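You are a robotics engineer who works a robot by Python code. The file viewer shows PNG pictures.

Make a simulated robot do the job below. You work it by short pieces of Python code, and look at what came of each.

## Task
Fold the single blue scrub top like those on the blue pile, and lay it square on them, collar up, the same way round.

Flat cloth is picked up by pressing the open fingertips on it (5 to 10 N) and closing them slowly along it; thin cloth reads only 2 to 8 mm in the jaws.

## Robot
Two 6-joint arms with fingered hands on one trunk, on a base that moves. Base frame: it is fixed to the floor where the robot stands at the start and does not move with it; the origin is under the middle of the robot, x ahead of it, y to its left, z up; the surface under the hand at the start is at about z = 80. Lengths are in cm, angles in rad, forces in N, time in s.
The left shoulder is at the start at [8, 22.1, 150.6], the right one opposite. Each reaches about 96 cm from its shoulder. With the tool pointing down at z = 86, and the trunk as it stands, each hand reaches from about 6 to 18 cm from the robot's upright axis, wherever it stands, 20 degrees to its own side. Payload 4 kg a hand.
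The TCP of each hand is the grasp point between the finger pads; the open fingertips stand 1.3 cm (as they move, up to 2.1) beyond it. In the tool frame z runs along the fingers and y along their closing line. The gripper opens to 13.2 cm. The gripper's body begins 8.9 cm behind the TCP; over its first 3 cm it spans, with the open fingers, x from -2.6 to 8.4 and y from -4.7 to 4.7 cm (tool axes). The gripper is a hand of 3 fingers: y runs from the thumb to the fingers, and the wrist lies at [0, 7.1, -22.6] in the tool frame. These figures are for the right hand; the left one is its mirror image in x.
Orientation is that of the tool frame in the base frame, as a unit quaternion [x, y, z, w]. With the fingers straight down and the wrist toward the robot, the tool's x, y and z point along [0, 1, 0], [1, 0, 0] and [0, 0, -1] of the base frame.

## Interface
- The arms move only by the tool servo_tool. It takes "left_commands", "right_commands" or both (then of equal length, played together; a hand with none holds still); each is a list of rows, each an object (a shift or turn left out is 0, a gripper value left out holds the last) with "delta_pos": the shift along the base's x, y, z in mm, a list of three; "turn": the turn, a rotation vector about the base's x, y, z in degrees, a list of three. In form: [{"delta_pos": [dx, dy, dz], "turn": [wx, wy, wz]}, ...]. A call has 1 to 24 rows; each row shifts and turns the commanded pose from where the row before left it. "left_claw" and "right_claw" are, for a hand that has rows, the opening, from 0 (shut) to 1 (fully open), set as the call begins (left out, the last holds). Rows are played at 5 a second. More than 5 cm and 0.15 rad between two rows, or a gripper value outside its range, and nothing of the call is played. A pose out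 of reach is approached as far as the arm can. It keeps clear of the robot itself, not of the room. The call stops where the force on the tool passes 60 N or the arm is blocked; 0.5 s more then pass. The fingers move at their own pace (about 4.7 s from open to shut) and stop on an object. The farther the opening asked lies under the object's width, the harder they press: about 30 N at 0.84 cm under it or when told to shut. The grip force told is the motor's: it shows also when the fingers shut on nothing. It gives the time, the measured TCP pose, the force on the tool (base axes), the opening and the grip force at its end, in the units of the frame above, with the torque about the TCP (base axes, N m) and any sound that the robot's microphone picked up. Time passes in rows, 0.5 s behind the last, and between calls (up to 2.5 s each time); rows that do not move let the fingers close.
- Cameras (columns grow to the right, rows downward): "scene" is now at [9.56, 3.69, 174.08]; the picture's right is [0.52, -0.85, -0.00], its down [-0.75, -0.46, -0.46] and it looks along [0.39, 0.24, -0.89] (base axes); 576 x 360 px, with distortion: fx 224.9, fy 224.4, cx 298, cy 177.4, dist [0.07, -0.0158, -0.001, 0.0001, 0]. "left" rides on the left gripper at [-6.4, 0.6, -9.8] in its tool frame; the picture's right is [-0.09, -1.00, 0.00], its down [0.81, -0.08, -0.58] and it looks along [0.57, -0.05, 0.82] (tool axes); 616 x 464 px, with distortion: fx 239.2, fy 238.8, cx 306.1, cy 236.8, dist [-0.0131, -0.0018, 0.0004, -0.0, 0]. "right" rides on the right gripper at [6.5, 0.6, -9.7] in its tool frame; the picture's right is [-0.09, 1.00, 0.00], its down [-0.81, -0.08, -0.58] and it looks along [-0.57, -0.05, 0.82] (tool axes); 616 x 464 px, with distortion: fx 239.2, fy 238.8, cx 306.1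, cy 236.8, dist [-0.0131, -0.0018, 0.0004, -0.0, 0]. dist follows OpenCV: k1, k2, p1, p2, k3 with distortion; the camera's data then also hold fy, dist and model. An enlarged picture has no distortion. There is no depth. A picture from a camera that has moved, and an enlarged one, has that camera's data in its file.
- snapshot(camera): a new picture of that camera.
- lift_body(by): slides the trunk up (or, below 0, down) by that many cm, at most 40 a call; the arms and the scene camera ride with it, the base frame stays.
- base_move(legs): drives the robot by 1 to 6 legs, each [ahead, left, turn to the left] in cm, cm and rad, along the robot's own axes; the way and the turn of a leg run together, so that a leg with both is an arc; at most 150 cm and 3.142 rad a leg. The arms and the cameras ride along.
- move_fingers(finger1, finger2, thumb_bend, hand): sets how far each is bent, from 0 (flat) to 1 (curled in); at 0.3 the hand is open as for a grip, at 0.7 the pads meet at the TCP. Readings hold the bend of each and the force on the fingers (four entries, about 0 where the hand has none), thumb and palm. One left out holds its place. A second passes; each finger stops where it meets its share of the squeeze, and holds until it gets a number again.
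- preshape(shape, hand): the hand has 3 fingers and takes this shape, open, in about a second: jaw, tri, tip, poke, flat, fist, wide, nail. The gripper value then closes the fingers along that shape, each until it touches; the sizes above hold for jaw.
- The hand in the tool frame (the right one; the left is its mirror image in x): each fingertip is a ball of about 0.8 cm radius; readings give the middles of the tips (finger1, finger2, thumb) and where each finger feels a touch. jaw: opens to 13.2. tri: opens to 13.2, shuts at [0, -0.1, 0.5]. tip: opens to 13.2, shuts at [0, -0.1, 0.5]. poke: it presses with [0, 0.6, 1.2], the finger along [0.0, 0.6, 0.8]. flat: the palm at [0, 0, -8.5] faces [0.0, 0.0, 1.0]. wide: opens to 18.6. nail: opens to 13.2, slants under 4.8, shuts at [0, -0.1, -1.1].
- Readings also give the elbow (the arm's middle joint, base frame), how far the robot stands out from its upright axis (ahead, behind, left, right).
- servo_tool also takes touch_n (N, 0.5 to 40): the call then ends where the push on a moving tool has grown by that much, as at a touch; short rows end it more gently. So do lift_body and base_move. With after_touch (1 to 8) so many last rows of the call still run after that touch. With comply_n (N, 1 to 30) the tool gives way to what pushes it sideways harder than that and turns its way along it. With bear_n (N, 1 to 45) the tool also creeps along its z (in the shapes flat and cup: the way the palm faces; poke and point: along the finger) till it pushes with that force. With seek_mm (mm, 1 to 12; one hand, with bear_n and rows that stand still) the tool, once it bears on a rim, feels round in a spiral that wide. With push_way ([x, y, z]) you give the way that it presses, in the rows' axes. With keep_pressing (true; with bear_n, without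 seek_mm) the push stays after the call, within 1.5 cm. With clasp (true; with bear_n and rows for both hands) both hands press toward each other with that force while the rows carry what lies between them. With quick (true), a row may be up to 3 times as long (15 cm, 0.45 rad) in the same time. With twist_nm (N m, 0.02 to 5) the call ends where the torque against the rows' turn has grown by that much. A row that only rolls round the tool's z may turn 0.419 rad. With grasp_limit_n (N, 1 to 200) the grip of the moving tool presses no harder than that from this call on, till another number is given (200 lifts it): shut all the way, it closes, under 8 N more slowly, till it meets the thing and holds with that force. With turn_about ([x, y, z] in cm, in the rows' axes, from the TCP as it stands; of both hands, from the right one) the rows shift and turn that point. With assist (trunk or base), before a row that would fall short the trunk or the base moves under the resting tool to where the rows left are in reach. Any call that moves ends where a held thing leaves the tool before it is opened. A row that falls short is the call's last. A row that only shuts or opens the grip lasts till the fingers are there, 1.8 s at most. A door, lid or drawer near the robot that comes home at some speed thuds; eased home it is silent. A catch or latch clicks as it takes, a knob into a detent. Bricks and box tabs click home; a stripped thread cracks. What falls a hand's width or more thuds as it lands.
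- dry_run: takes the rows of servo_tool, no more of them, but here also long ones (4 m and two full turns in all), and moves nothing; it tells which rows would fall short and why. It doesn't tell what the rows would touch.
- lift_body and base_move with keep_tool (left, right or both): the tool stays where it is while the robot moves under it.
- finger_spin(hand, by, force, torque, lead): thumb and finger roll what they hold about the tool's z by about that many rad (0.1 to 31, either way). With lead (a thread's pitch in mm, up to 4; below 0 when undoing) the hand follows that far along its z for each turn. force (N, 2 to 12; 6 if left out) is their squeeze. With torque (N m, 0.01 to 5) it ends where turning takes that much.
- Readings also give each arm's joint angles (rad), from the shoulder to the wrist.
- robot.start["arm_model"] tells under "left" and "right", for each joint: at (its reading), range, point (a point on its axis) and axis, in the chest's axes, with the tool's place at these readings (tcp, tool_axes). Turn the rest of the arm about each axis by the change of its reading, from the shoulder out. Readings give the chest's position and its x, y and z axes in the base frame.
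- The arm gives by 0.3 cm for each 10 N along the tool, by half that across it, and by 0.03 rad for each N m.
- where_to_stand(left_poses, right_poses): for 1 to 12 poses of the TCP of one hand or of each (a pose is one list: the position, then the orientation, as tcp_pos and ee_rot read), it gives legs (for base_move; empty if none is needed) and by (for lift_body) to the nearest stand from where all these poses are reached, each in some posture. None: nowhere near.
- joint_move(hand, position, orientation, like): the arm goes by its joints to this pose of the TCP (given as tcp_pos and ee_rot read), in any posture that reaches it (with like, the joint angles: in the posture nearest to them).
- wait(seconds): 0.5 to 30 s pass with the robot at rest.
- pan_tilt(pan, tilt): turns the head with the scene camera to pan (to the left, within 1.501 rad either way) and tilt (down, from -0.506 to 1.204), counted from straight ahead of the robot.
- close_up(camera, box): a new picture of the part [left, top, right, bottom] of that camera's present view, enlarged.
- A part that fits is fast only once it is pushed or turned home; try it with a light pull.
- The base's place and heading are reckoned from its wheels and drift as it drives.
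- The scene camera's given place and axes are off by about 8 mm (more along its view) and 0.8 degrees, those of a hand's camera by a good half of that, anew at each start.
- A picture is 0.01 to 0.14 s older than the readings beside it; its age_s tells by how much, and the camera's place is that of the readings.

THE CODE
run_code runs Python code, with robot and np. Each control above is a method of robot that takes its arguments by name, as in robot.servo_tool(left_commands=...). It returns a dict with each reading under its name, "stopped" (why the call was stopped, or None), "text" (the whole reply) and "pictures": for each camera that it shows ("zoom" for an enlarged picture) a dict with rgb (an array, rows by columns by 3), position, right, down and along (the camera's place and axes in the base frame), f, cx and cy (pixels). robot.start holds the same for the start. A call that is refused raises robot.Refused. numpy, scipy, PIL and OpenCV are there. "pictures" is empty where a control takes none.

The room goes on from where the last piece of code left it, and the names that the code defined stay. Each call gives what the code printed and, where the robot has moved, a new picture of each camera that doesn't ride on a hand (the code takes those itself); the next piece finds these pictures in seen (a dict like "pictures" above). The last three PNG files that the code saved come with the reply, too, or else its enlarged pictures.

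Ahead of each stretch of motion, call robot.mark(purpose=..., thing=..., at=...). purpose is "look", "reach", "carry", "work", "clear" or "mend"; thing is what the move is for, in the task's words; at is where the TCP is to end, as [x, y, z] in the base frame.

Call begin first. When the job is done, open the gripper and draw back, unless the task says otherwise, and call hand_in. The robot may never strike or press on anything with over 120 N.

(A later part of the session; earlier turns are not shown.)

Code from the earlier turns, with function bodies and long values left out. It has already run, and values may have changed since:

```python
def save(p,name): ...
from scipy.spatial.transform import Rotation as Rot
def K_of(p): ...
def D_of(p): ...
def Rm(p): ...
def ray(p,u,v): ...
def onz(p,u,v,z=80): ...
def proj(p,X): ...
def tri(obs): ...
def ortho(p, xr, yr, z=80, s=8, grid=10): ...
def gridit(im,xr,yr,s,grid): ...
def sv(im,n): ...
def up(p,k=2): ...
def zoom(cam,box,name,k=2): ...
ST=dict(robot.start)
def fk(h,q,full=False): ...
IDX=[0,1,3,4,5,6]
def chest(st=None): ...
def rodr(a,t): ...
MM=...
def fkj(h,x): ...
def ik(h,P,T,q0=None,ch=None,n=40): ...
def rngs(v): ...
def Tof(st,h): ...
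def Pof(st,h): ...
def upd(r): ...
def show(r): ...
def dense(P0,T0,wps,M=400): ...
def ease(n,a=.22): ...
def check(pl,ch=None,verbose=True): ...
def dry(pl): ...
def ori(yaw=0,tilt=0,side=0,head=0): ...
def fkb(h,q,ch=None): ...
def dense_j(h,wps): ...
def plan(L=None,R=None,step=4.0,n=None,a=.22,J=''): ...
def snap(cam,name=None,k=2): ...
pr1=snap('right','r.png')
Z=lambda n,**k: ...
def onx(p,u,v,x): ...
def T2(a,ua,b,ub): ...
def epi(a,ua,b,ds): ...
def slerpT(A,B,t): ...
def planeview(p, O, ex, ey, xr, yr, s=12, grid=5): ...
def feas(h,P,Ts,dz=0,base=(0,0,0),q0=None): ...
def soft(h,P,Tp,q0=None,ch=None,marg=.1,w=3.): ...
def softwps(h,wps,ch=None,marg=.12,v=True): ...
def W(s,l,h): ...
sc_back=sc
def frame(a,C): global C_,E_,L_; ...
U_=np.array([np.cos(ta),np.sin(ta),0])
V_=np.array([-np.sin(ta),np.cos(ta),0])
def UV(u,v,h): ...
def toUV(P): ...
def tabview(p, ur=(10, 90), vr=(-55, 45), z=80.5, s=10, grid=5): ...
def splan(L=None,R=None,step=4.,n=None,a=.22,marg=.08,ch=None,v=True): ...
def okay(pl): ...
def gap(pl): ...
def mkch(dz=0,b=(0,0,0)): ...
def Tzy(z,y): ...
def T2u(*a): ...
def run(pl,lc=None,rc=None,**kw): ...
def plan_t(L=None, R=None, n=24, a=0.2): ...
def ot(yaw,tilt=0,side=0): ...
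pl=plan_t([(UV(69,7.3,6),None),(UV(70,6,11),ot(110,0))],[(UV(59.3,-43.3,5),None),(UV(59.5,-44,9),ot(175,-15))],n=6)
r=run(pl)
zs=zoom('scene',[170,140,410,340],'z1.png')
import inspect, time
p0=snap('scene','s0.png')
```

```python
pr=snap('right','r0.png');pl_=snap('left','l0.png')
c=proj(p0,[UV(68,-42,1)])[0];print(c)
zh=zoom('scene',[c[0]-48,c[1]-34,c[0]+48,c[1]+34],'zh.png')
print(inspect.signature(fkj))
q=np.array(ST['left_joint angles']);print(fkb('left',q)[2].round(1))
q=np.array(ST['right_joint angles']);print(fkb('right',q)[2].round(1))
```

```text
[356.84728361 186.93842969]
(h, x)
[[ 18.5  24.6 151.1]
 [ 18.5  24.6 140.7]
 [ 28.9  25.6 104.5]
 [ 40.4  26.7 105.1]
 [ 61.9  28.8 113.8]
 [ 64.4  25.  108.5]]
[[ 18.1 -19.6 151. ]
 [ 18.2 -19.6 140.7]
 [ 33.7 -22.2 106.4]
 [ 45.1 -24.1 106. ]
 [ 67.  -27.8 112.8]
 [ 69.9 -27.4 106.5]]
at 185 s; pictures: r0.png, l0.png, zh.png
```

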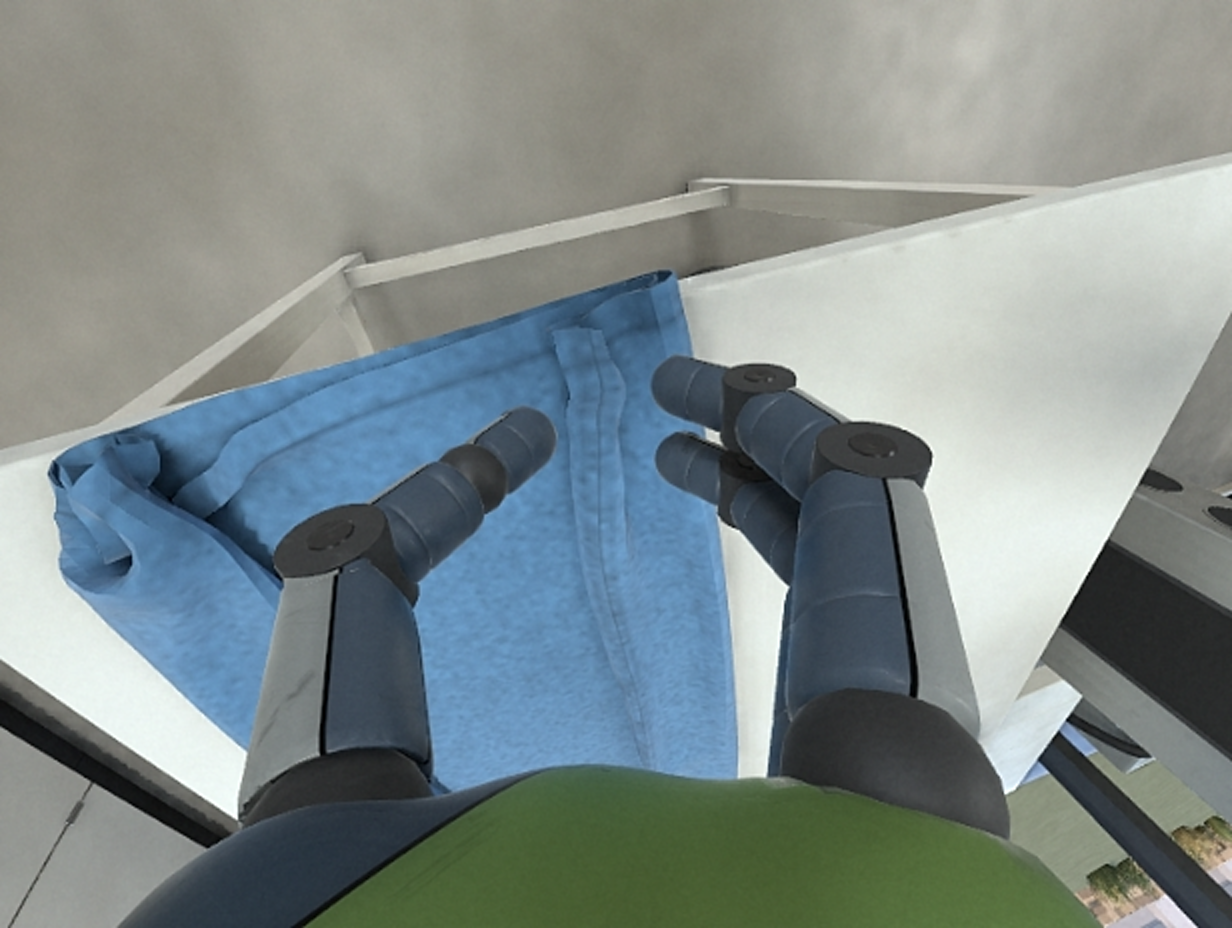

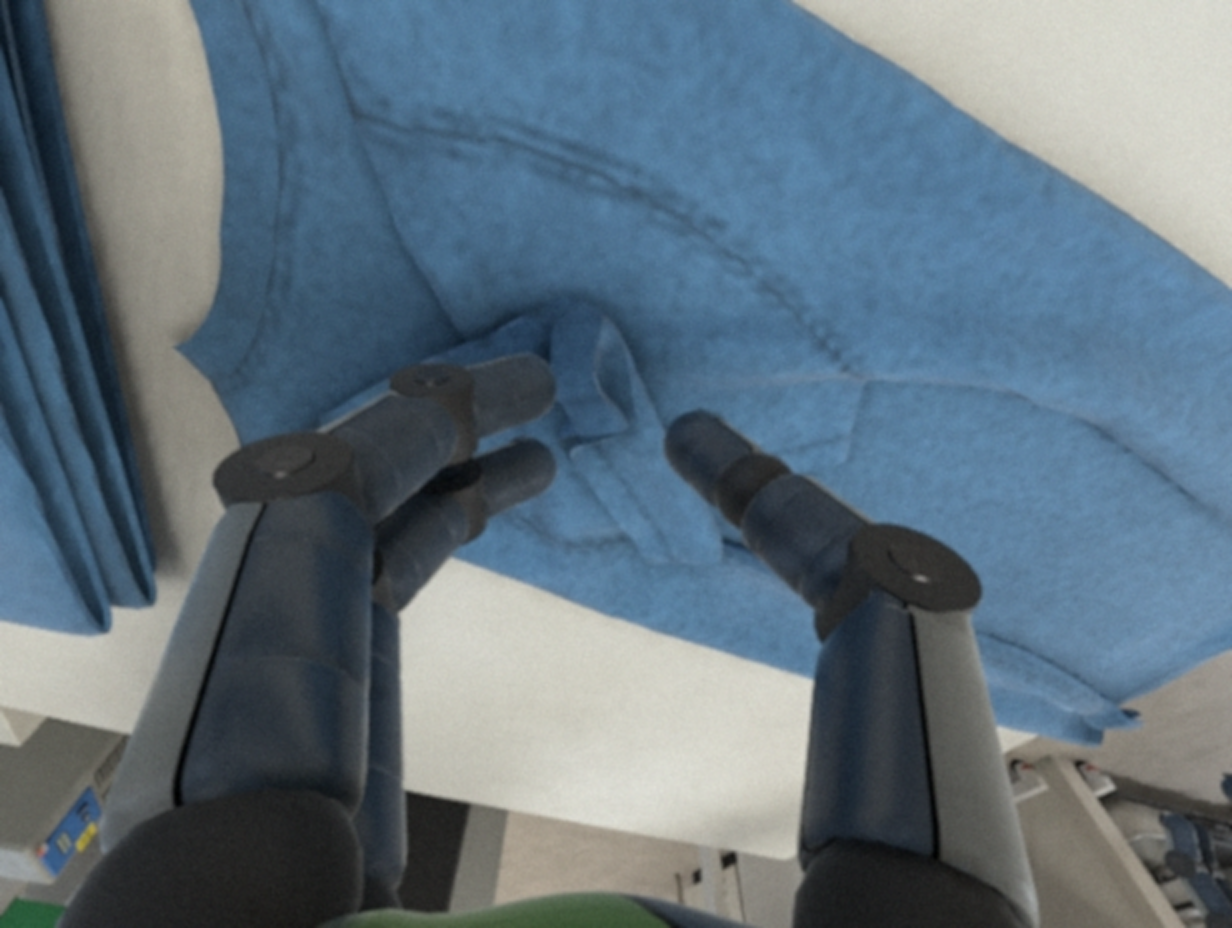

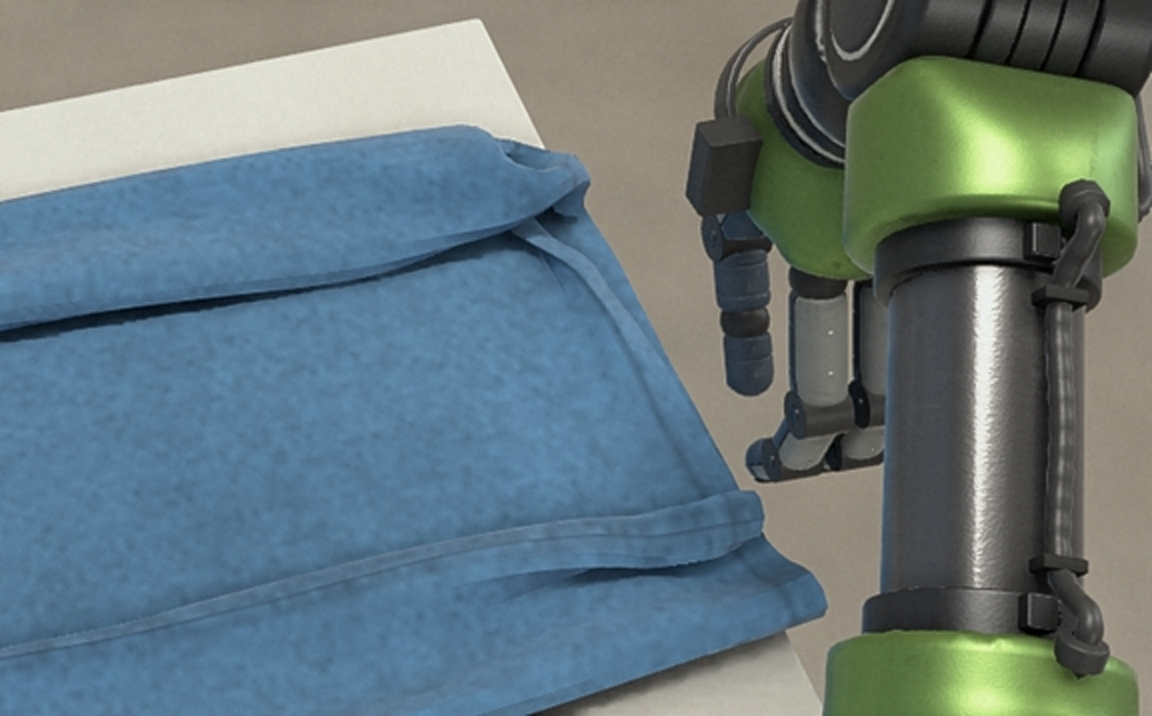

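```python
import itertools
def segd(a,b,c,d):
    u=b-a;v=d-c;w=a-c;A=u@u;B=u@v;C=v@v;D=u@w;E=v@w;den=A*C-B*B
    s=np.clip((B*E-C*D)/den,0,1) if den>1e-9 else 0.
    t=(B*s+E)/C if C>1e-9 else 0.
    if t<0 or t>1 or C<=1e-9:
        t=np.clip(t,0,1);s=np.clip((B*t-D)/A,0,1) if A>1e-9 else 0.
    return np.linalg.norm(w+s*u-t*v)
def caps(h,q,ch):
    P,T,pp=fkb(h,q,ch);sx=1 if h=='right' else -1
    hb=P-T[:,2]*12;cam=P+T@np.array([sx*6.8,.6,-10.5])
    return [(pp[1],pp[2],6.5),(pp[2],pp[3],5.5),(pp[3],pp[4],4),(pp[4],pp[4],5.5),(pp[4],pp[5],4.5),(pp[5],hb,4.8),(hb,P-T[:,2]*4,4.5),(cam,cam,3)]
def clear(qL,qR,ch):
    A=caps('left',qL,ch);B=caps('right',qR,ch)
    return min(segd(a,b,c,d)-r-s for a,b,r in A for c,d,s in B)
def marg(h,q):
    x=np.array(q)[IDX];rg=MM[h]['rg'];return np.minimum(x-rg[:,0],rg[:,1]-x).min()
def ikg(h,P,T,ch):
    c,C=ch;sh=c+C@np.array([7.4,22.1*(1 if h=='left' else -1),0]);d=C.T@(np.array(P)-sh);az=np.arctan2(d[1],d[0])
    y=C.T@T[:,1];rel=(np.arctan2(y[1],y[0])-az+np.pi)%(2*np.pi)-np.pi
    s=1 if h=='left' else -1
    best=None
    for sg in(1,-1):
        q0=np.array([az*s,.4,0,1.4,0,-1.6,np.clip(rel*sg,-2.9,2.9)])
        q,E=ik(h,P,T,q0,ch,n=25)
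        if best is None or E<best[1]: best=(q,E,sg)
        if E<.05: break
    return best
def BUV(u,v,hd):
    p=u*U_+v*V_;return (p[0],p[1],hd+14.2)
ch=chest()
print(ikg('left',Pof(ST,'left'),Tof(ST,'left'),ch),ikg('right',Pof(ST,'right'),Tof(ST,'right'),ch))
def ev(L,R,ch):
    a=ikg('left',*L,ch);b=ikg('right',*R,ch)
    return dict(eL=round(a[1],1),eR=round(b[1],1),mL=round(marg('left',a[0]),2),mR=round(marg('right',b[0]),2),cl=round(clear(a[0],b[0],ch),1),qL=a[0].round(2),qR=b[0].round(2))
t0=time.time()
for B in [(11,0,-14.7),(15,0,-35),(18,-3,-35),(18,5,-40),(20,5,-30)]:
  for dz in(-10,-20):
    ch=mkch(dz,BUV(*B))
    for yl,yr in[(90,-90),(-90,-90),(90,90)]:
        e=ev((UV(78,-44,1.5),ot(yl)),(UV(58,-44,1.5),ot(yr)),ch)
        print(B,dz,yl,yr,{k:e[k] for k in('eL','eR','mL','mR','cl')})
print(time.time()-t0)
```

```text
(array([ 0.1039271 ,  0.18959797,  0.        ,  1.75384797,  0.60083382,
       -1.5641344 ,  2.18140432]), np.float64(0.003645564067354023), 1) (array([ 0.15723836,  0.33911721,  0.        ,  1.51706899,  0.11995905,
       -1.43930604,  2.81499561]), np.float64(0.0078929360435325), -1)
(11, 0, -14.7) -10 90 -90 {'eL': np.float64(12.5), 'eR': np.float64(0.0), 'mL': np.float64(0.06), 'mR': np.float64(0.09), 'cl': np.float64(4.4)}
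(11, 0, -14.7) -10 -90 -90 {'eL': np.float64(17.6), 'eR': np.float64(0.0), 'mL': np.float64(0.12), 'mR': np.float64(0.09), 'cl': np.float64(5.5)}
(11, 0, -14.7) -10 90 90 {'eL': np.float64(12.5), 'eR': np.float64(0.0), 'mL': np.float64(0.06), 'mR': np.float64(0.56), 'cl': np.float64(2.5)}
(11, 0, -14.7) -20 90 -90 {'eL': np.float64(9.0), 'eR': np.float64(3.1), 'mL': np.float64(0.1), 'mR': np.float64(0.0), 'cl': np.float64(3.1)}
(11, 0, -14.7) -20 -90 -90 {'eL': np.float64(15.1), 'eR': np.float64(3.1), 'mL': np.float64(0.1), 'mR': np.float64(0.0), 'cl': np.float64(4.1)}
(11, 0, -14.7) -20 90 90 {'eL': np.float64(9.0), 'eR': np.float64(0.0), 'mL': np.float64(0.1), 'mR': np.float64(0.34), 'cl': np.float64(3.9)}
(15, 0, -35) -10 90 -90 {'eL': np.float64(4.7), 'eR': np.float64(0.0), 'mL': np.float64(0.05), 'mR': np.float64(0.18), 'cl': np.float64(4.5)}
(15, 0, -35) -10 -90 -90 {'eL': np.float64(11.2), 'eR': np.float64(0.0), 'mL': np.float64(0.25), 'mR': np.float64(0.18), 'cl': np.float64(3.4)}
(15, 0, -35) -10 90 90 {'eL': np.float64(4.7), 'eR': np.float64(0.0), 'mL': np.float64(0.05), 'mR': np.float64(0.6), 'cl': np.float64(6.6)}
(15, 0, -35) -20 90 -90 {'eL': np.float64(0.0), 'eR': np.float64(1.5), 'mL': np.float64(0.26), 'mR': np.float64(0.0), 'cl': np.float64(5.2)}
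(15, 0, -35) -20 -90 -90 {'eL': np.float64(8.5), 'eR': np.float64(1.5), 'mL': np.float64(0.08), 'mR': np.float64(0.0), 'cl': np.float64(1.9)}
(15, 0, -35) -20 90 90 {'eL': np.float64(0.0), 'eR': np.float64(0.0), 'mL': np.float64(0.26), 'mR': np.float64(0.38), 'cl': np.float64(5.9)}
(18, -3, -35) -10 90 -90 {'eL': np.float64(0.6), 'eR': np.float64(0.0), 'mL': np.float64(0.29), 'mR': np.float64(0.12), 'cl': np.float64(5.3)}
(18, -3, -35) -10 -90 -90 {'eL': np.float64(8.6), 'eR': np.float64(0.0), 'mL': np.float64(0.2), 'mR': np.float64(0.12), 'cl': np.float64(1.9)}
(18, -3, -35) -10 90 90 {'eL': np.float64(0.6), 'eR': np.float64(0.0), 'mL': np.float64(0.29), 'mR': np.float64(0.53), 'cl': np.float64(6.4)}
(18, -3, -35) -20 90 -90 {'eL': np.float64(0.0), 'eR': np.float64(2.4), 'mL': np.float64(0.67), 'mR': np.float64(0.0), 'cl': np.float64(5.5)}
(18, -3, -35) -20 -90 -90 {'eL': np.float64(5.4), 'eR': np.float64(2.4), 'mL': np.float64(0.01), 'mR': np.float64(0.0), 'cl': np.float64(0.0)}
(18, -3, -35) -20 90 90 {'eL': np.float64(0.0), 'eR': np.float64(0.0), 'mL': np.float64(0.67), 'mR': np.float64(0.31), 'cl': np.float64(5.7)}
(18, 5, -40) -10 90 -90 {'eL': np.float64(4.6), 'eR': np.float64(0.0), 'mL': np.float64(0.0), 'mR': np.float64(0.19), 'cl': np.float64(4.8)}
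(18, 5, -40) -10 -90 -90 {'eL': np.float64(11.6), 'eR': np.float64(0.0), 'mL': np.float64(0.23), 'mR': np.float64(0.19), 'cl': np.float64(4.3)}
(18, 5, -40) -10 90 90 {'eL': np.float64(4.6), 'eR': np.float64(0.0), 'mL': np.float64(0.0), 'mR': np.float64(0.68), 'cl': np.float64(6.9)}
(18, 5, -40) -20 90 -90 {'eL': np.float64(0.0), 'eR': np.float64(2.0), 'mL': np.float64(0.26), 'mR': np.float64(0.0), 'cl': np.float64(5.0)}
(18, 5, -40) -20 -90 -90 {'eL': np.float64(8.9), 'eR': np.float64(2.0), 'mL': np.float64(0.06), 'mR': np.float64(0.0), 'cl': np.float64(2.8)}
(18, 5, -40) -20 90 90 {'eL': np.float64(0.0), 'eR': np.float64(0.0), 'mL': np.float64(0.26), 'mR': np.float64(0.45), 'cl': np.float64(6.8)}
(20, 5, -30) -10 90 -90 {'eL': np.float64(6.8), 'eR': np.float64(0.0), 'mL': np.float64(0.1), 'mR': np.float64(0.04), 'cl': np.float64(4.6)}
(20, 5, -30) -10 -90 -90 {'eL': np.float64(13.4), 'eR': np.float64(0.0), 'mL': np.float64(0.09), 'mR': np.float64(0.04), 'cl': np.float64(5.3)}
(20, 5, -30) -10 90 90 {'eL': np.float64(6.8), 'eR': np.float64(0.0), 'mL': np.float64(0.1), 'mR': np.float64(0.63), 'cl': np.float64(6.2)}
(20, 5, -30) -20 90 -90 {'eL': np.float64(3.0), 'eR': np.float64(4.5), 'mL': np.float64(0.0), 'mR': np.float64(0.0), 'cl': np.float64(4.6)}
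(20, 5, -30) -20 -90 -90 {'eL': np.float64(10.9), 'eR': np.float64(4.5), 'mL': np.float64(0.09), 'mR': np.float64(0.0), 'cl': np.float64(3.4)}
(20, 5, -30) -20 90 90 {'eL': np.float64(3.0), 'eR': np.float64(0.0), 'mL': np.float64(0.0), 'mR': np.float64(0.41), 'cl': np.float64(7.3)}
0.327225923538208
at 185 s; pictures: none, as the robot has not moved
```

```python
def f(e): return 'eL%.1f eR%.1f mL%.2f mR%.2f cl%.1f'%(e['eL'],e['eR'],e['mL'],e['mR'],e['cl'])
def good(e,cl=2): return e['eL']<.2 and e['eR']<.2 and min(e['mL'],e['mR'])>.08 and e['cl']>cl
print('shoulder pinch')
for B in [(17,0,-35),(17,10,-35),(17,20,-35),(17,30,-35),(17,30,-20),(15,20,-20),(12,30,-30)]:
  for dz in(-15,0):
    ch=mkch(dz,BUV(*B));s=''
    for yl,yr in[(90,-90),(-90,-90),(90,90),(-90,90)]:
        for tr in(0,20):
            e=ev((UV(77.5,21.5,1.5),ot(yl)),(UV(58.5,21.5,1.5),ot(yr,tr)),ch)
            if e['eL']<.2 and e['eR']<.2 and min(e['mL'],e['mR'])>.05: s+=' |%d,%d,t%d cl%.0f m%.2f'%(yl,yr,tr,e['cl'],min(e['mL'],e['mR']))
    print(B,dz,s)
# pile frame
hp=np.radians(20.8);A_=np.array([np.cos(hp),np.sin(hp),0]);Bv=np.array([-np.sin(hp),np.cos(hp),0]);O_=np.array([31.5,48.1,0])
def PL(a,b,z): return O_+a*A_+b*Bv+np.array([0,0,z])
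def op(yaw,tilt=0,side=0): return ori(yaw,tilt,side,20.8)
print(toUV(PL(0,0,85)),toUV(PL(33,0,85)))
print('final')
for b in [(8,35,21),(2,33,21),(8,28,21),(8,25,35),(10,35,10)]:
  for dz in(-10,5,18):
    ch=mkch(dz,b);s=''
    for yl,yr in[(160,160),(180,180),(160,0),(0,0),(0,160)]:
      for t in(0,20):
        e=ev((PL(33,9.5,87),op(yl,t)),(PL(33,-9.5,87),op(yr,t)),ch)
        e2=ev((PL(0,9.5,119),op(yl,t)),(PL(0,-9.5,119),op(yr,t)),ch)
        if good(e,0): s+=' |%d,%d,t%d %s'%(yl,yr,t,'HI' if good(e2,0) else '')
    print(b,dz,s)
```

```text
shoulder pinch
(17, 0, -35) -15  |-90,-90,t0 cl-5 m0.25 |-90,-90,t20 cl-7 m0.25
(17, 0, -35) 0 
(17, 10, -35) -15  |90,-90,t0 cl-4 m0.16 |90,-90,t20 cl-4 m0.16 |-90,-90,t0 cl-8 m0.10 |-90,-90,t20 cl-9 m0.10 |90,90,t0 cl-7 m0.11 |90,90,t20 cl-9 m0.14 |-90,90,t0 cl-5 m0.10 |-90,90,t20 cl-10 m0.10
(17, 10, -35) 0  |90,-90,t20 cl2 m0.50 |-90,-90,t20 cl-2 m0.44
(17, 20, -35) -15  |90,-90,t0 cl1 m0.31 |90,-90,t20 cl1 m0.31 |90,90,t20 cl-6 m0.14
(17, 20, -35) 0  |90,-90,t0 cl4 m0.46 |90,-90,t20 cl6 m0.42 |-90,-90,t0 cl-1 m0.34 |-90,-90,t20 cl2 m0.34 |90,90,t20 cl-4 m0.53 |-90,90,t20 cl-1 m0.34
(17, 30, -35) -15  |90,-90,t0 cl4 m0.37 |90,-90,t20 cl6 m0.37 |90,90,t20 cl-1 m0.22
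(17, 30, -35) 0  |90,-90,t0 cl4 m0.45 |90,-90,t20 cl8 m0.48 |-90,-90,t0 cl-1 m0.32 |-90,-90,t20 cl4 m0.32 |90,90,t0 cl-2 m0.46 |90,90,t20 cl0 m0.56 |-90,90,t0 cl-4 m0.32 |-90,90,t20 cl1 m0.32
(17, 30, -20) -15  |90,-90,t0 cl4 m0.35 |90,-90,t20 cl7 m0.54 |90,90,t20 cl-0 m0.14
(17, 30, -20) 0  |90,-90,t0 cl4 m0.44 |90,-90,t20 cl8 m0.46 |90,90,t0 cl-0 m0.33 |90,90,t20 cl2 m0.46
(15, 20, -20) -15  |90,-90,t0 cl3 m0.40 |90,-90,t20 cl3 m0.40 |90,90,t20 cl-5 m0.07
(15, 20, -20) 0  |90,-90,t0 cl4 m0.77 |90,-90,t20 cl8 m0.38 |-90,-90,t0 cl-1 m0.47 |-90,-90,t20 cl4 m0.38 |90,90,t0 cl-3 m0.43 |90,90,t20 cl-1 m0.44 |-90,90,t0 cl-2 m0.43 |-90,90,t20 cl3 m0.44
(12, 30, -30) -15  |90,-90,t0 cl4 m0.40 |90,-90,t20 cl6 m0.37 |90,90,t0 cl-2 m0.10 |90,90,t20 cl-2 m0.26
(12, 30, -30) 0  |90,-90,t0 cl4 m0.46 |90,-90,t20 cl8 m0.49 |90,90,t0 cl-1 m0.14 |90,90,t20 cl2 m0.61
[42.33681378 38.90313867  5.        ] [75.11811505 42.69606464  5.        ]
final
(8, 35, 21) -10  |160,160,t0  |160,160,t20  |180,180,t20 
(8, 35, 21) 5  |160,160,t0  |160,160,t20  |180,180,t0  |180,180,t20  |160,0,t20  |0,160,t20 
(8, 35, 21) 18 
(2, 33, 21) -10  |160,160,t0  |160,160,t20  |180,180,t20 
(2, 33, 21) 5  |160,160,t0  |160,160,t20  |180,180,t0  |180,180,t20 
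(2, 33, 21) 18 
(8, 28, 21) -10  |160,160,t0  |160,160,t20 
(8, 28, 21) 5  |160,160,t0  |160,160,t20  |0,160,t20 
(8, 28, 21) 18 
(8, 25, 35) -10  |160,160,t0  |160,160,t20 
(8, 25, 35) 5  |160,160,t0  |160,160,t20  |160,0,t20 
(8, 25, 35) 18 
(10, 35, 10) -10  |160,160,t0  |160,160,t20  |180,180,t20 
(10, 35, 10) 5  |160,160,t0  |160,160,t20  |180,180,t0  |180,180,t20  |160,0,t20  |0,160,t0  |0,160,t20 
(10, 35, 10) 18
at 185 s; pictures: none, as the robot has not moved
```

```python
def BP(a,b,hd=0):
    p=PL(a,b,0);return (p[0],p[1],20.8+hd)
print([np.round(BP(a,b),1) for a,b in[(-25,0),(-30,0),(-35,0),(-40,0),(-45,0)]])
for a0 in(-28,-35,-42):
  for dz in(-5,5,15):
    ch=mkch(dz,BP(a0,0));s=''
    for yl,yr in[(160,160),(160,0),(0,0),(160,-160)]:
      fin=[t for t in(-20,0,15,30,45) if good(ev((PL(33,9.5,87),op(yl,t)),(PL(33,-9.5,87),op(yr,t)),ch),0)]
      mid=[t for t in(-20,0,15,30,45,60) if good(ev((PL(16,9.5,103),op(yl,t)),(PL(16,-9.5,103),op(yr,t)),ch),0)]
      hi=[t for t in(-20,0,15,30,45,60,75) if good(ev((PL(0,9.5,119),op(yl,t)),(PL(0,-9.5,119),op(yr,t)),ch),0)]
      s+='\n    %d,%d fin%s mid%s hi%s'%(yl,yr,fin,mid,hi)
    print(a0,dz,s)
ch=mkch(10,BP(-35,0))
for t in(0,30,60): print(ev((PL(0,9.5,119),op(160,t)),(PL(0,-9.5,119),op(160,t)),ch))
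```

```text
[array([ 8.1, 39.2, 20.8]), array([ 3.5, 37.4, 20.8]), array([-1.2, 35.7, 20.8]), array([-5.9, 33.9, 20.8]), array([-10.6,  32.1,  20.8])]
-28 -5 
    160,160 fin[45] mid[45, 60] hi[]
    160,0 fin[45] mid[60] hi[]
    0,0 fin[] mid[] hi[]
    160,-160 fin[45] mid[45, 60] hi[]
-28 5 
    160,160 fin[30, 45] mid[30, 45, 60] hi[]
    160,0 fin[30, 45] mid[45, 60] hi[]
    0,0 fin[] mid[] hi[]
    160,-160 fin[-20, 30, 45] mid[30, 45, 60] hi[]
-28 15 
    160,160 fin[] mid[30, 45, 60] hi[30, 45]
    160,0 fin[] mid[30, 45, 60] hi[]
    0,0 fin[] mid[] hi[]
    160,-160 fin[] mid[30, 45, 60] hi[30, 45]
-35 -5 
    160,160 fin[15, 45] mid[45, 60] hi[]
    160,0 fin[15, 45] mid[60] hi[]
    0,0 fin[] mid[] hi[]
    160,-160 fin[-20, 45] mid[45, 60] hi[]
-35 5 
    160,160 fin[15, 45] mid[45, 60] hi[60, 75]
    160,0 fin[45] mid[45, 60] hi[]
    0,0 fin[] mid[] hi[]
    160,-160 fin[0, 15, 45] mid[45, 60] hi[60, 75]
-35 15 
    160,160 fin[] mid[30, 45, 60] hi[15, 30, 45, 60, 75]
    160,0 fin[] mid[30, 45, 60] hi[45, 60, 75]
    0,0 fin[] mid[] hi[]
    160,-160 fin[] mid[30, 45, 60] hi[15, 30, 45, 60, 75]
-42 -5 
    160,160 fin[0, 15, 30] mid[60] hi[75]
    160,0 fin[] mid[60] hi[]
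    0,0 fin[] mid[] hi[]
    160,-160 fin[0, 15, 30] mid[60] hi[75]
-42 5 
    160,160 fin[] mid[45, 60] hi[60, 75]
    160,0 fin[] mid[45, 60] hi[75]
    0,0 fin[] mid[] hi[]
    160,-160 fin[] mid[45, 60] hi[60, 75]
-42 15 
    160,160 fin[] mid[45, 60] hi[30, 45, 60, 75]
    160,0 fin[] mid[45, 60] hi[60, 75]
    0,0 fin[] mid[] hi[]
    160,-160 fin[] mid[45, 60] hi[30, 45, 60, 75]
{'eL': np.float64(0.9), 'eR': np.float64(0.0), 'mL': np.float64(0.0), 'mR': np.float64(0.12), 'cl': np.float64(7.3), 'qL': array([-0.49, -0.28,  0.  ,  2.51, -0.12, -1.53, -3.  ]), 'qR': array([-0.64, -0.2 ,  0.  ,  2.44, -0.58, -1.78, -2.41])}
{'eL': np.float64(0.0), 'eR': np.float64(0.0), 'mL': np.float64(0.04), 'mR': np.float64(0.11), 'cl': np.float64(8.0), 'qL': array([-0.78, -0.65,  0.  ,  2.53, -0.69, -0.86, -2.62]), 'qR': array([-0.99, -0.51,  0.  ,  2.46, -1.09, -1.41, -1.87])}
{'eL': np.float64(0.0), 'eR': np.float64(0.0), 'mL': np.float64(0.31), 'mR': np.float64(0.37), 'cl': np.float64(8.0), 'qL': array([-1.17, -0.76,  0.  ,  2.26,  1.35,  0.97,  1.45]), 'qR': array([-1.3 , -0.61,  0.  ,  2.2 ,  1.43,  1.53,  1.86])}
at 185 s; pictures: none, as the robot has not moved
```

```python
names=[k for k,v in globals().items() if isinstance(v,dict) and 'rgb' in v and 'position' in v]
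for k in names: print(k,np.round(globals()[k]['position'],1),np.round(globals()[k]['along'],2),np.asarray(globals()[k]['rgb']).shape)
def virt(p,look,W=700,H=700,fv=350):
    z=np.array(look,float);z/=np.linalg.norm(z);x=np.cross(z,[0,0,1.]);x/=np.linalg.norm(x);y=np.cross(z,x)
    return planeview(p,np.array(p['position'])+z*35,x,-y,(-35,35),(-35,35),s=10,grid=5)
sv(virt(pr,[-1,.5,0]),'v1.png');sv(virt(pr1,[-1,.2,0]),'v2.png');sv(up(pr1,2),'v3.png')
```

```text
pr [ 71.6 -33.9  98.6] [-0.25  0.52 -0.82] (464, 616, 3)
s0 [  9.6   3.7 174.1] [ 0.39  0.24 -0.89] (360, 576, 3)
z1 [  9.6   3.7 174.1] [ 0.39  0.24 -0.89] (358, 576, 3)
z2 [  9.6   3.7 174.1] [ 0.39  0.24 -0.89] (358, 576, 3)
za [ 13.    0.6 177.6] [ 0.79  0.04 -0.61] (358, 576, 3)
zb [ 13.    0.6 177.6] [ 0.79  0.04 -0.61] (358, 576, 3)
zc [ 13.    0.6 177.6] [ 0.79  0.04 -0.61] (358, 576, 3)
zl [59.6 41.6 94. ] [ 0.69 -0.42 -0.59] (462, 616, 3)
zr [ 76.1 -27.1  96.3] [ 0.53 -0.28 -0.8 ] (462, 616, 3)
pl1 [ 61.4  45.1 119.8] [-0.17 -0.1  -0.98] (464, 616, 3)
pr1 [ 41.2  11.9 100.9] [-0.53 -0.22 -0.82] (464, 616, 3)
zp [  9.2   3.8 174.1] [ 0.4   0.24 -0.89] (358, 576, 3)
pr2 [ 53.5  -4.9 182.8] [ 0.56  0.58 -0.6 ] (464, 616, 3)
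sc [ 21.9   2.6 165.1] [ 0.58 -0.01 -0.82] (360, 576, 3)
zs [ 21.8   2.5 165.1] [ 0.58 -0.   -0.82] (358, 576, 3)
zs2 [ 13.    0.7 177.6] [ 0.79  0.04 -0.61] (358, 576, 3)
pl2 [ 44.7  34.8 136.3] [ 0.61 -0.58 -0.55] (464, 616, 3)
zd [ 44.7  34.8 136.3] [ 0.61 -0.58 -0.55] (462, 616, 3)
ze [ 53.5  -4.9 182.8] [ 0.56  0.58 -0.6 ] (462, 616, 3)
zf [ 13.    0.6 177.6] [ 0.79  0.04 -0.61] (358, 576, 3)
pl3 [ 71.3  27.1 100.9] [-0.45 -0.36 -0.82] (464, 616, 3)
zg [ 41.5  12.6 110.5] [ 0.76 -0.05  0.65] (462, 616, 3)
pr3 [ 71.6 -33.9  98.6] [-0.25  0.52 -0.82] (464, 616, 3)
sc_back [-1.680e+01 -1.000e-01  1.751e+02] [ 0.58 -0.   -0.81] (360, 576, 3)
pr_back [ 12.7 -40.4 147.6] [ 0.37  0.55 -0.75] (464, 616, 3)
zh [ 21.8   2.5 165.1] [ 0.58 -0.   -0.82] (358, 576, 3)
zt [ 21.6   2.5 165.2] [ 0.58 -0.   -0.81] (358, 576, 3)
pl3_prev [59.6 41.6 94. ] [ 0.69 -0.42 -0.59] (464, 616, 3)
zl2 [60.8 23.8 94.9] [ 0.54  0.19 -0.82] (462, 616, 3)
zl3 [47.2 16.5 90.2] [ 0.77  0.18 -0.61] (462, 616, 3)
p0 [ 21.8   2.5 165.1] [ 0.58 -0.   -0.82] (360, 576, 3)
pl_ [ 71.3  27.1 100.9] [-0.45 -0.36 -0.82] (464, 616, 3)
at 185 s; pictures: v1.png, v2.png, v3.png
```

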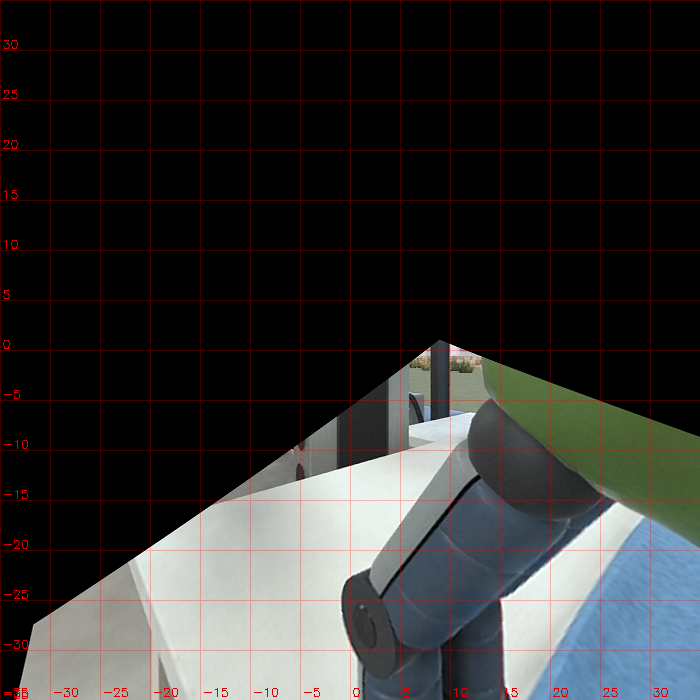

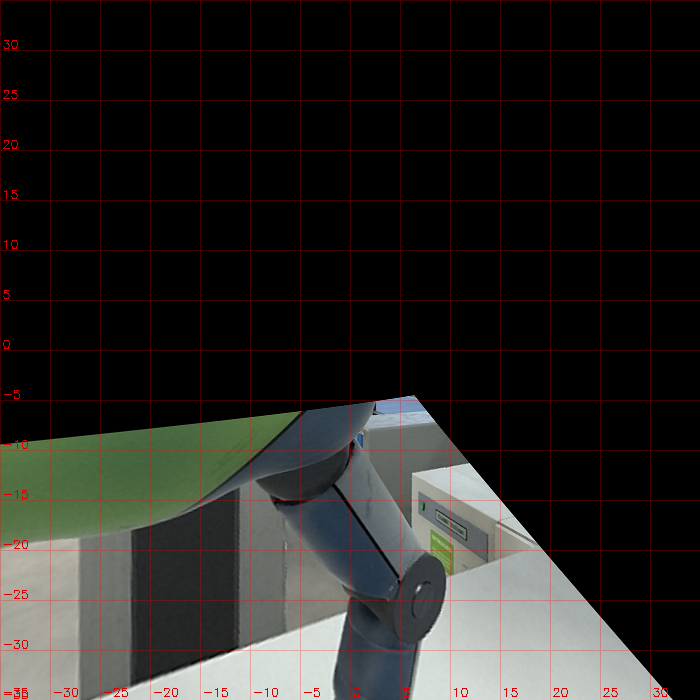

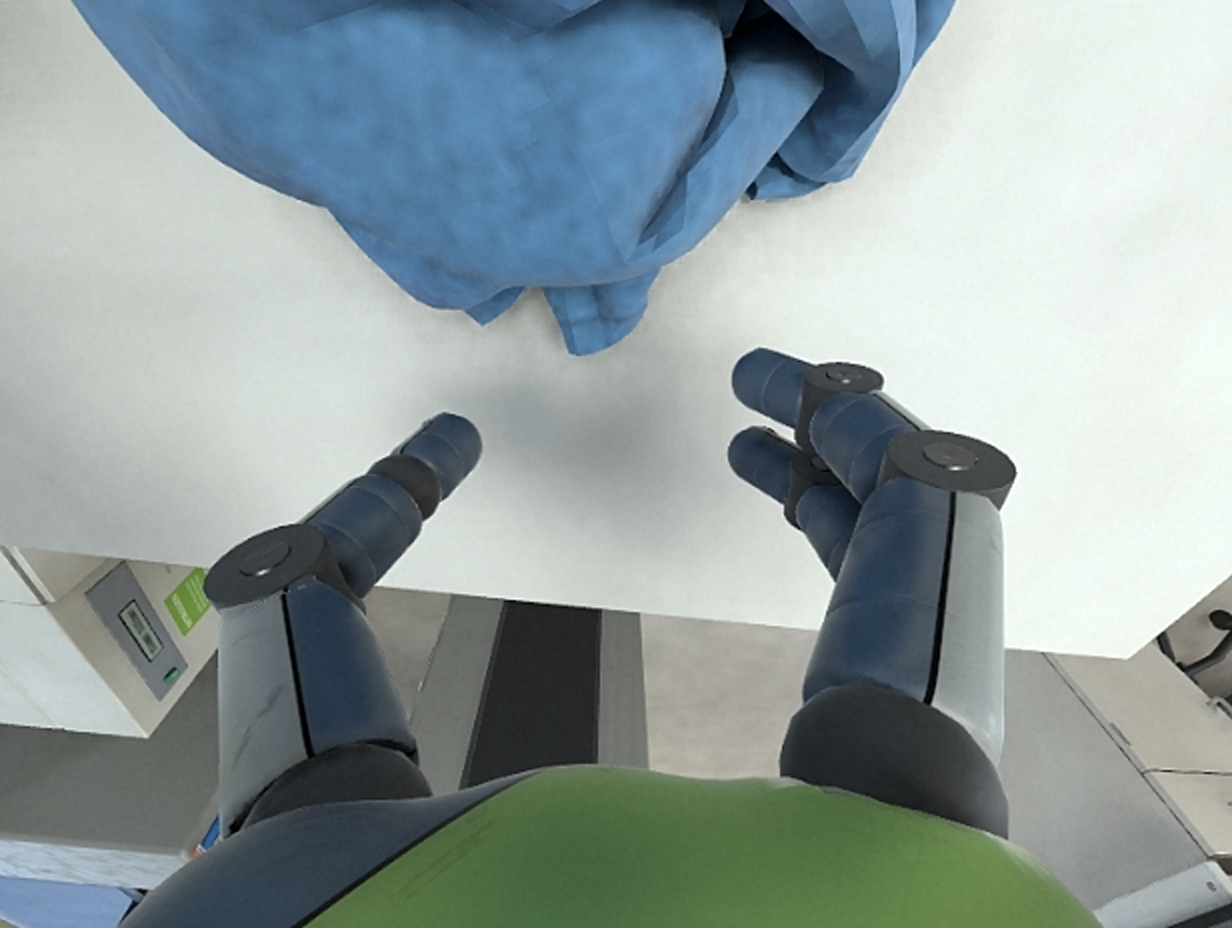

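```python
sv(up(sc_back,2),'v1.png')
print(robot.start.get('stands out'))
sv(planeview(sc_back,[0,0,20],np.array([0,-1.,0]),np.array([1.,0,0]),(-60,60),(-30,50),s=9,grid=10),'v2.png')
```

```text
[81.0, 29.0, 29.0, 30.0]
at 185 s; pictures: v1.png, v2.png
```

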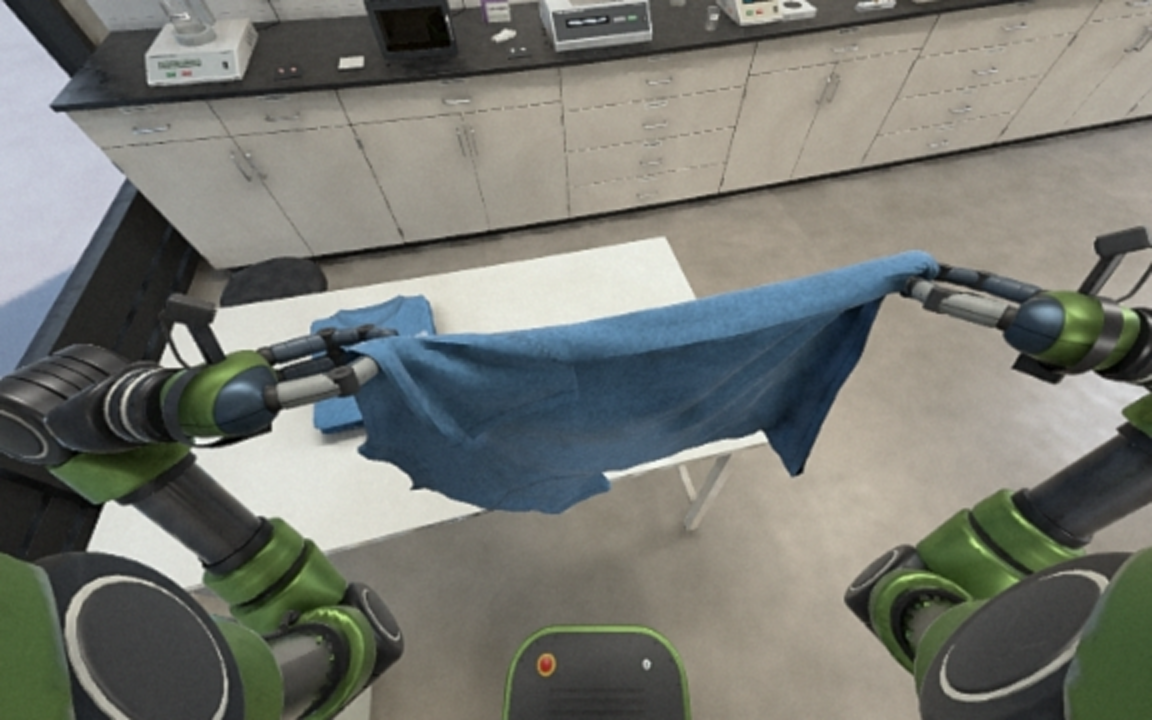

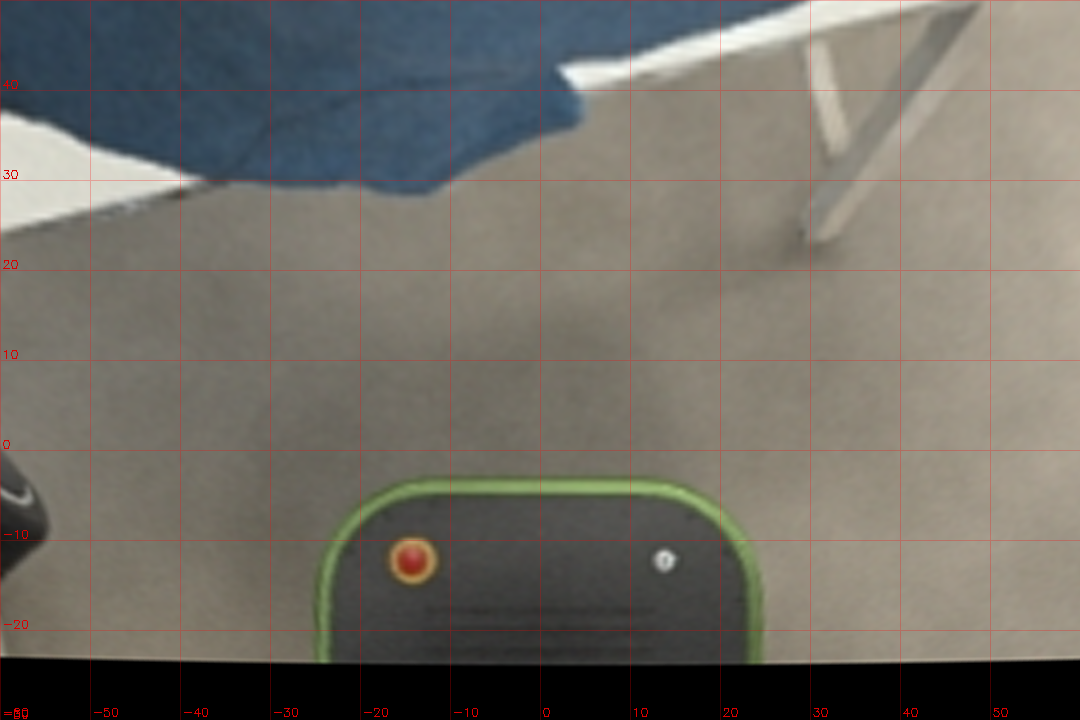

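```python
def bclear(u,v,hd):
    h=np.radians(hd);col=15.8-(u-6.8*np.cos(h)+12.2*abs(np.sin(h)))
    d=np.array([19.2-u,-41-v]);l=np.array([d[0]*np.cos(h)+d[1]*np.sin(h),-d[0]*np.sin(h)+d[1]*np.cos(h)])
    leg=np.linalg.norm(np.maximum(abs(l)-12,0))-13-2.5
    st=min(np.linalg.norm(np.maximum(abs(np.array([(uu-u)*np.cos(h)+(-41-v)*np.sin(h),-(uu-u)*np.sin(h)+(-41-v)*np.cos(h)]))-12,0))-13-2.5 for uu in range(19,60,2))
    return round(col,1),round(st,1)
def ikm(h,P,T,ch,q0=None):
    c,C=ch;sh=c+C@np.array([7.4,22.1*(1 if h=='left' else -1),0]);d=C.T@(np.array(P)-sh);az=np.arctan2(d[1],d[0])
    y=C.T@T[:,1];rel=(np.arctan2(y[1],y[0])-az+np.pi)%(2*np.pi)-np.pi
    s=1 if h=='left' else -1;sg=1 if h=='left' else -1
    return ik(h,P,T,np.array([az*s,.4,0,1.4,0,-1.6,np.clip(rel*sg*(1 if h=='left' else -1),-2.9,2.9)]) if q0 is None else q0,ch,n=40)
def ev(L,R,ch):
    a=ikm('left',*L,ch);b=ikm('right',*R,ch)
    return dict(eL=round(a[1],1),eR=round(b[1],1),mL=round(marg('left',a[0]),2),mR=round(marg('right',b[0]),2),cl=round(clear(a[0],b[0],ch),1),qL=a[0].round(2),qR=b[0].round(2))
print(ev((Pof(ST,'left'),Tof(ST,'left')),(Pof(ST,'right'),Tof(ST,'right')),chest()))
def otl(yaw,tx=0,lev=0):
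    # yaw in table axes; tx: lean about the closing line (+ = pointing away from the robot for yaw 90); lev: + lowers the finger side
    T=ot(yaw);y=T[:,1];x=T[:,0]
    return Rot.from_rotvec(-np.radians(tx)*y).as_matrix()@Rot.from_rotvec(np.radians(lev)*x).as_matrix()@T
T=otl(90,20,5);print(toUV(T[:,2]+[0,0,80]).round(2),toUV(T[:,1]+[0,0,80]).round(2))
for B in[(11,0,-35),(11.5,-4,-35),(13,-4,-28),(10,-4,-42),(14,-4,-20)]:
    print(B,bclear(*B))
    for dz in(-10,-15,-20,-25):
        ch=mkch(dz,BUV(*B));s=''
        for yl in(90,110):
          for tx in(0,10,20):
            q,E=ikm('left',UV(78,-42.3,1.5),otl(yl,tx),ch)
            if E<.1: s+=' %d/%d:q4=%.2f'%(yl,tx,q[3])
        print('   ',dz,s)
```

```text
{'eL': np.float64(0.0), 'eR': np.float64(8.6), 'mL': np.float64(0.44), 'mR': np.float64(0.0), 'cl': np.float64(31.2), 'qL': array([ 0.1 ,  0.19,  0.  ,  1.75,  0.6 , -1.56,  2.18]), 'qR': array([ 0.05,  0.32,  0.  ,  1.52, -0.17, -1.38, -3.  ])}
[ 0.34 -0.09 -0.94] [ 0.03  1.   -0.08]
(11, 0, -35) (np.float64(3.4), np.float64(9.3))
    -10 
    -15  90/20:q4=0.50
    -20  90/10:q4=0.55 90/20:q4=0.78 110/0:q4=0.18 110/10:q4=0.57 110/20:q4=0.66
    -25  90/0:q4=0.41 90/10:q4=0.77 90/20:q4=0.95 110/0:q4=0.64 110/10:q4=0.78 110/20:q4=0.85
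(11.5, -4, -35) (np.float64(2.9), np.float64(5.3))
    -10  90/20:q4=0.58 110/20:q4=0.38
    -15  90/10:q4=0.68 90/20:q4=0.86 110/0:q4=0.53 110/10:q4=0.70 110/20:q4=0.77
    -20  90/0:q4=0.64 90/10:q4=0.89 90/20:q4=1.03 110/0:q4=0.79 110/10:q4=0.90 110/20:q4=0.96
    -25  90/0:q4=0.82 90/10:q4=1.03 90/20:q4=1.16 110/0:q4=0.94 110/10:q4=1.04 110/20:q4=1.10
(13, -4, -28) (np.float64(3.1), np.float64(5.3))
    -10 
    -15  90/10:q4=0.40 90/20:q4=0.70 110/10:q4=0.43 110/20:q4=0.56
    -20  90/0:q4=0.25 90/10:q4=0.73 90/20:q4=0.91 110/0:q4=0.59 110/10:q4=0.74 110/20:q4=0.81
    -25  90/0:q4=0.65 90/10:q4=0.90 90/20:q4=1.05 110/0:q4=0.79 110/10:q4=0.91 110/20:q4=0.97
(10, -4, -42) (np.float64(2.7), np.float64(6.1))
    -10  90/10:q4=0.54 90/20:q4=0.76 110/0:q4=0.24 110/10:q4=0.58 110/20:q4=0.67
    -15  90/0:q4=0.56 90/10:q4=0.83 90/20:q4=0.98 110/0:q4=0.73 110/10:q4=0.85 110/20:q4=0.92
    -20  90/0:q4=0.81 90/10:q4=1.01 90/20:q4=1.14 110/0:q4=0.92 110/10:q4=1.03 110/20:q4=1.08
    -25  90/0:q4=0.96 90/10:q4=1.13 90/20:q4=1.26 110/0:q4=1.06 110/10:q4=1.15 110/20:q4=1.20
(14, -4, -20) (np.float64(4.0), np.float64(6.1))
    -10 
    -15 
    -20  90/10:q4=0.28 90/20:q4=0.68 110/10:q4=0.34 110/20:q4=0.52
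    -25  90/10:q4=0.65 90/20:q4=0.86 110/0:q4=0.47 110/10:q4=0.67 110/20:q4=0.76
at 185 s; pictures: none, as the robot has not moved
```

```python
def ikm(h,P,T,ch,q0=None):
    c,C=ch;sh=c+C@np.array([7.4,22.1*(1 if h=='left' else -1),0]);d=C.T@(np.array(P)-sh);az=np.arctan2(d[1],d[0])
    y=C.T@T[:,1];rel=(np.arctan2(y[1],y[0])-az+np.pi)%(2*np.pi)-np.pi
    s=1 if h=='left' else -1
    return ik(h,P,T,np.array([az*s,.4,0,1.4,0,-1.6,np.clip(rel*s,-2.9,2.9)]) if q0 is None else q0,ch,n=40)
for B in[(10.5,-3,-40),(10.5,10,-35),(11,20,-30),(12,28,-20)]:
  for vc in(0,8,15):
    s=''
    for dz in(-10,-3,4):
        ch=mkch(dz,BUV(*B));best={}
        for nom in(90,-90):
          for yl,tl,yr,tr in itertools.product((75,90),(-10,0,10),(nom-15,nom,nom+15),(0,10,20)):
            e=ev((UV(77.5,vc,1.5),otl(yl,tl)),(UV(58.5,vc,1.5),otl(yr,tr*np.sign(nom))),ch)
            if good(e,-20) and e['qL'][3]>.35 and e['qR'][3]>.35 and e['cl']>best.get(nom,(-99,))[0]: best[nom]=(float(e['cl']),yl,tl,yr,tr)
        s+='\n     dz%d %s'%(dz,best)
    print(B,vc,s)
```

```text
(10.5, -3, -40) 0 
     dz-10 {90: (-6.2, 75, -10, 105, 20), -90: (3.6, 75, -10, -75, 20)}
     dz-3 {90: (1.2, 75, -10, 105, 20), -90: (7.5, 75, -10, -75, 20)}
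     dz4 {}
(10.5, -3, -40) 8 
     dz-10 {90: (-6.5, 75, -10, 105, 20), -90: (0.5, 75, -10, -75, 20)}
     dz-3 {-90: (4.9, 75, -10, -75, 20)}
     dz4 {}
(10.5, -3, -40) 15 
     dz-10 {-90: (-2.1, 90, -10, -75, 20)}
     dz-3 {}
     dz4 {}
(10.5, 10, -35) 0 
     dz-10 {90: (2.2, 75, -10, 105, 20), -90: (9.4, 90, -10, -75, 20)}
     dz-3 {90: (7.8, 75, -10, 105, 20), -90: (10.8, 90, -10, -105, 20)}
     dz4 {90: (7.7, 90, 0, 105, 20), -90: (8.7, 90, 0, -105, 20)}
(10.5, 10, -35) 8 
     dz-10 {90: (-2.5, 75, -10, 105, 20), -90: (6.3, 75, -10, -75, 20)}
     dz-3 {90: (3.9, 75, -10, 105, 20), -90: (10.3, 75, -10, -75, 20)}
     dz4 {-90: (8.7, 75, 0, -105, 20)}
(10.5, 10, -35) 15 
     dz-10 {90: (-5.7, 75, -10, 105, 20), -90: (3.7, 75, -10, -75, 20)}
     dz-3 {90: (2.0, 75, -10, 105, 20), -90: (7.9, 75, -10, -75, 20)}
     dz4 {}
(11, 20, -30) 0 
     dz-10 {90: (9.7, 75, -10, 105, 20), -90: (10.8, 90, -10, -105, 20)}
     dz-3 {90: (8.0, 90, 0, 105, 20), -90: (8.7, 90, 0, -105, 20)}
     dz4 {}
(11, 20, -30) 8 
     dz-10 {90: (4.4, 75, -10, 105, 20), -90: (10.4, 75, -10, -90, 20)}
     dz-3 {90: (7.8, 90, -10, 105, 20), -90: (10.8, 90, -10, -105, 20)}
     dz4 {90: (8.2, 75, 10, 105, 20), -90: (6.8, 75, 10, -105, 20)}
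(11, 20, -30) 15 
     dz-10 {90: (0.4, 75, -10, 105, 20), -90: (8.2, 75, -10, -75, 20)}
     dz-3 {90: (6.7, 75, -10, 105, 20), -90: (10.7, 75, -10, -105, 20)}
     dz4 {90: (6.6, 90, 0, 105, 20), -90: (8.7, 90, 0, -105, 20)}
(12, 28, -20) 0 
     dz-10 {90: (8.5, 90, 10, 105, 20), -90: (6.5, 90, 10, -105, 20)}
     dz-3 {}
     dz4 {}
(12, 28, -20) 8 
     dz-10 {90: (7.8, 75, 0, 105, 20), -90: (8.7, 75, 0, -105, 20)}
     dz-3 {90: (7.4, 90, 10, 105, 20), -90: (6.5, 90, 10, -105, 20)}
     dz4 {}
(12, 28, -20) 15 
     dz-10 {90: (8.1, 75, -10, 105, 20), -90: (10.8, 90, -10, -105, 20)}
     dz-3 {90: (6.4, 90, 0, 105, 20), -90: (8.7, 90, 0, -105, 20)}
     dz4 {}
at 185 s; pictures: none, as the robot has not moved
```

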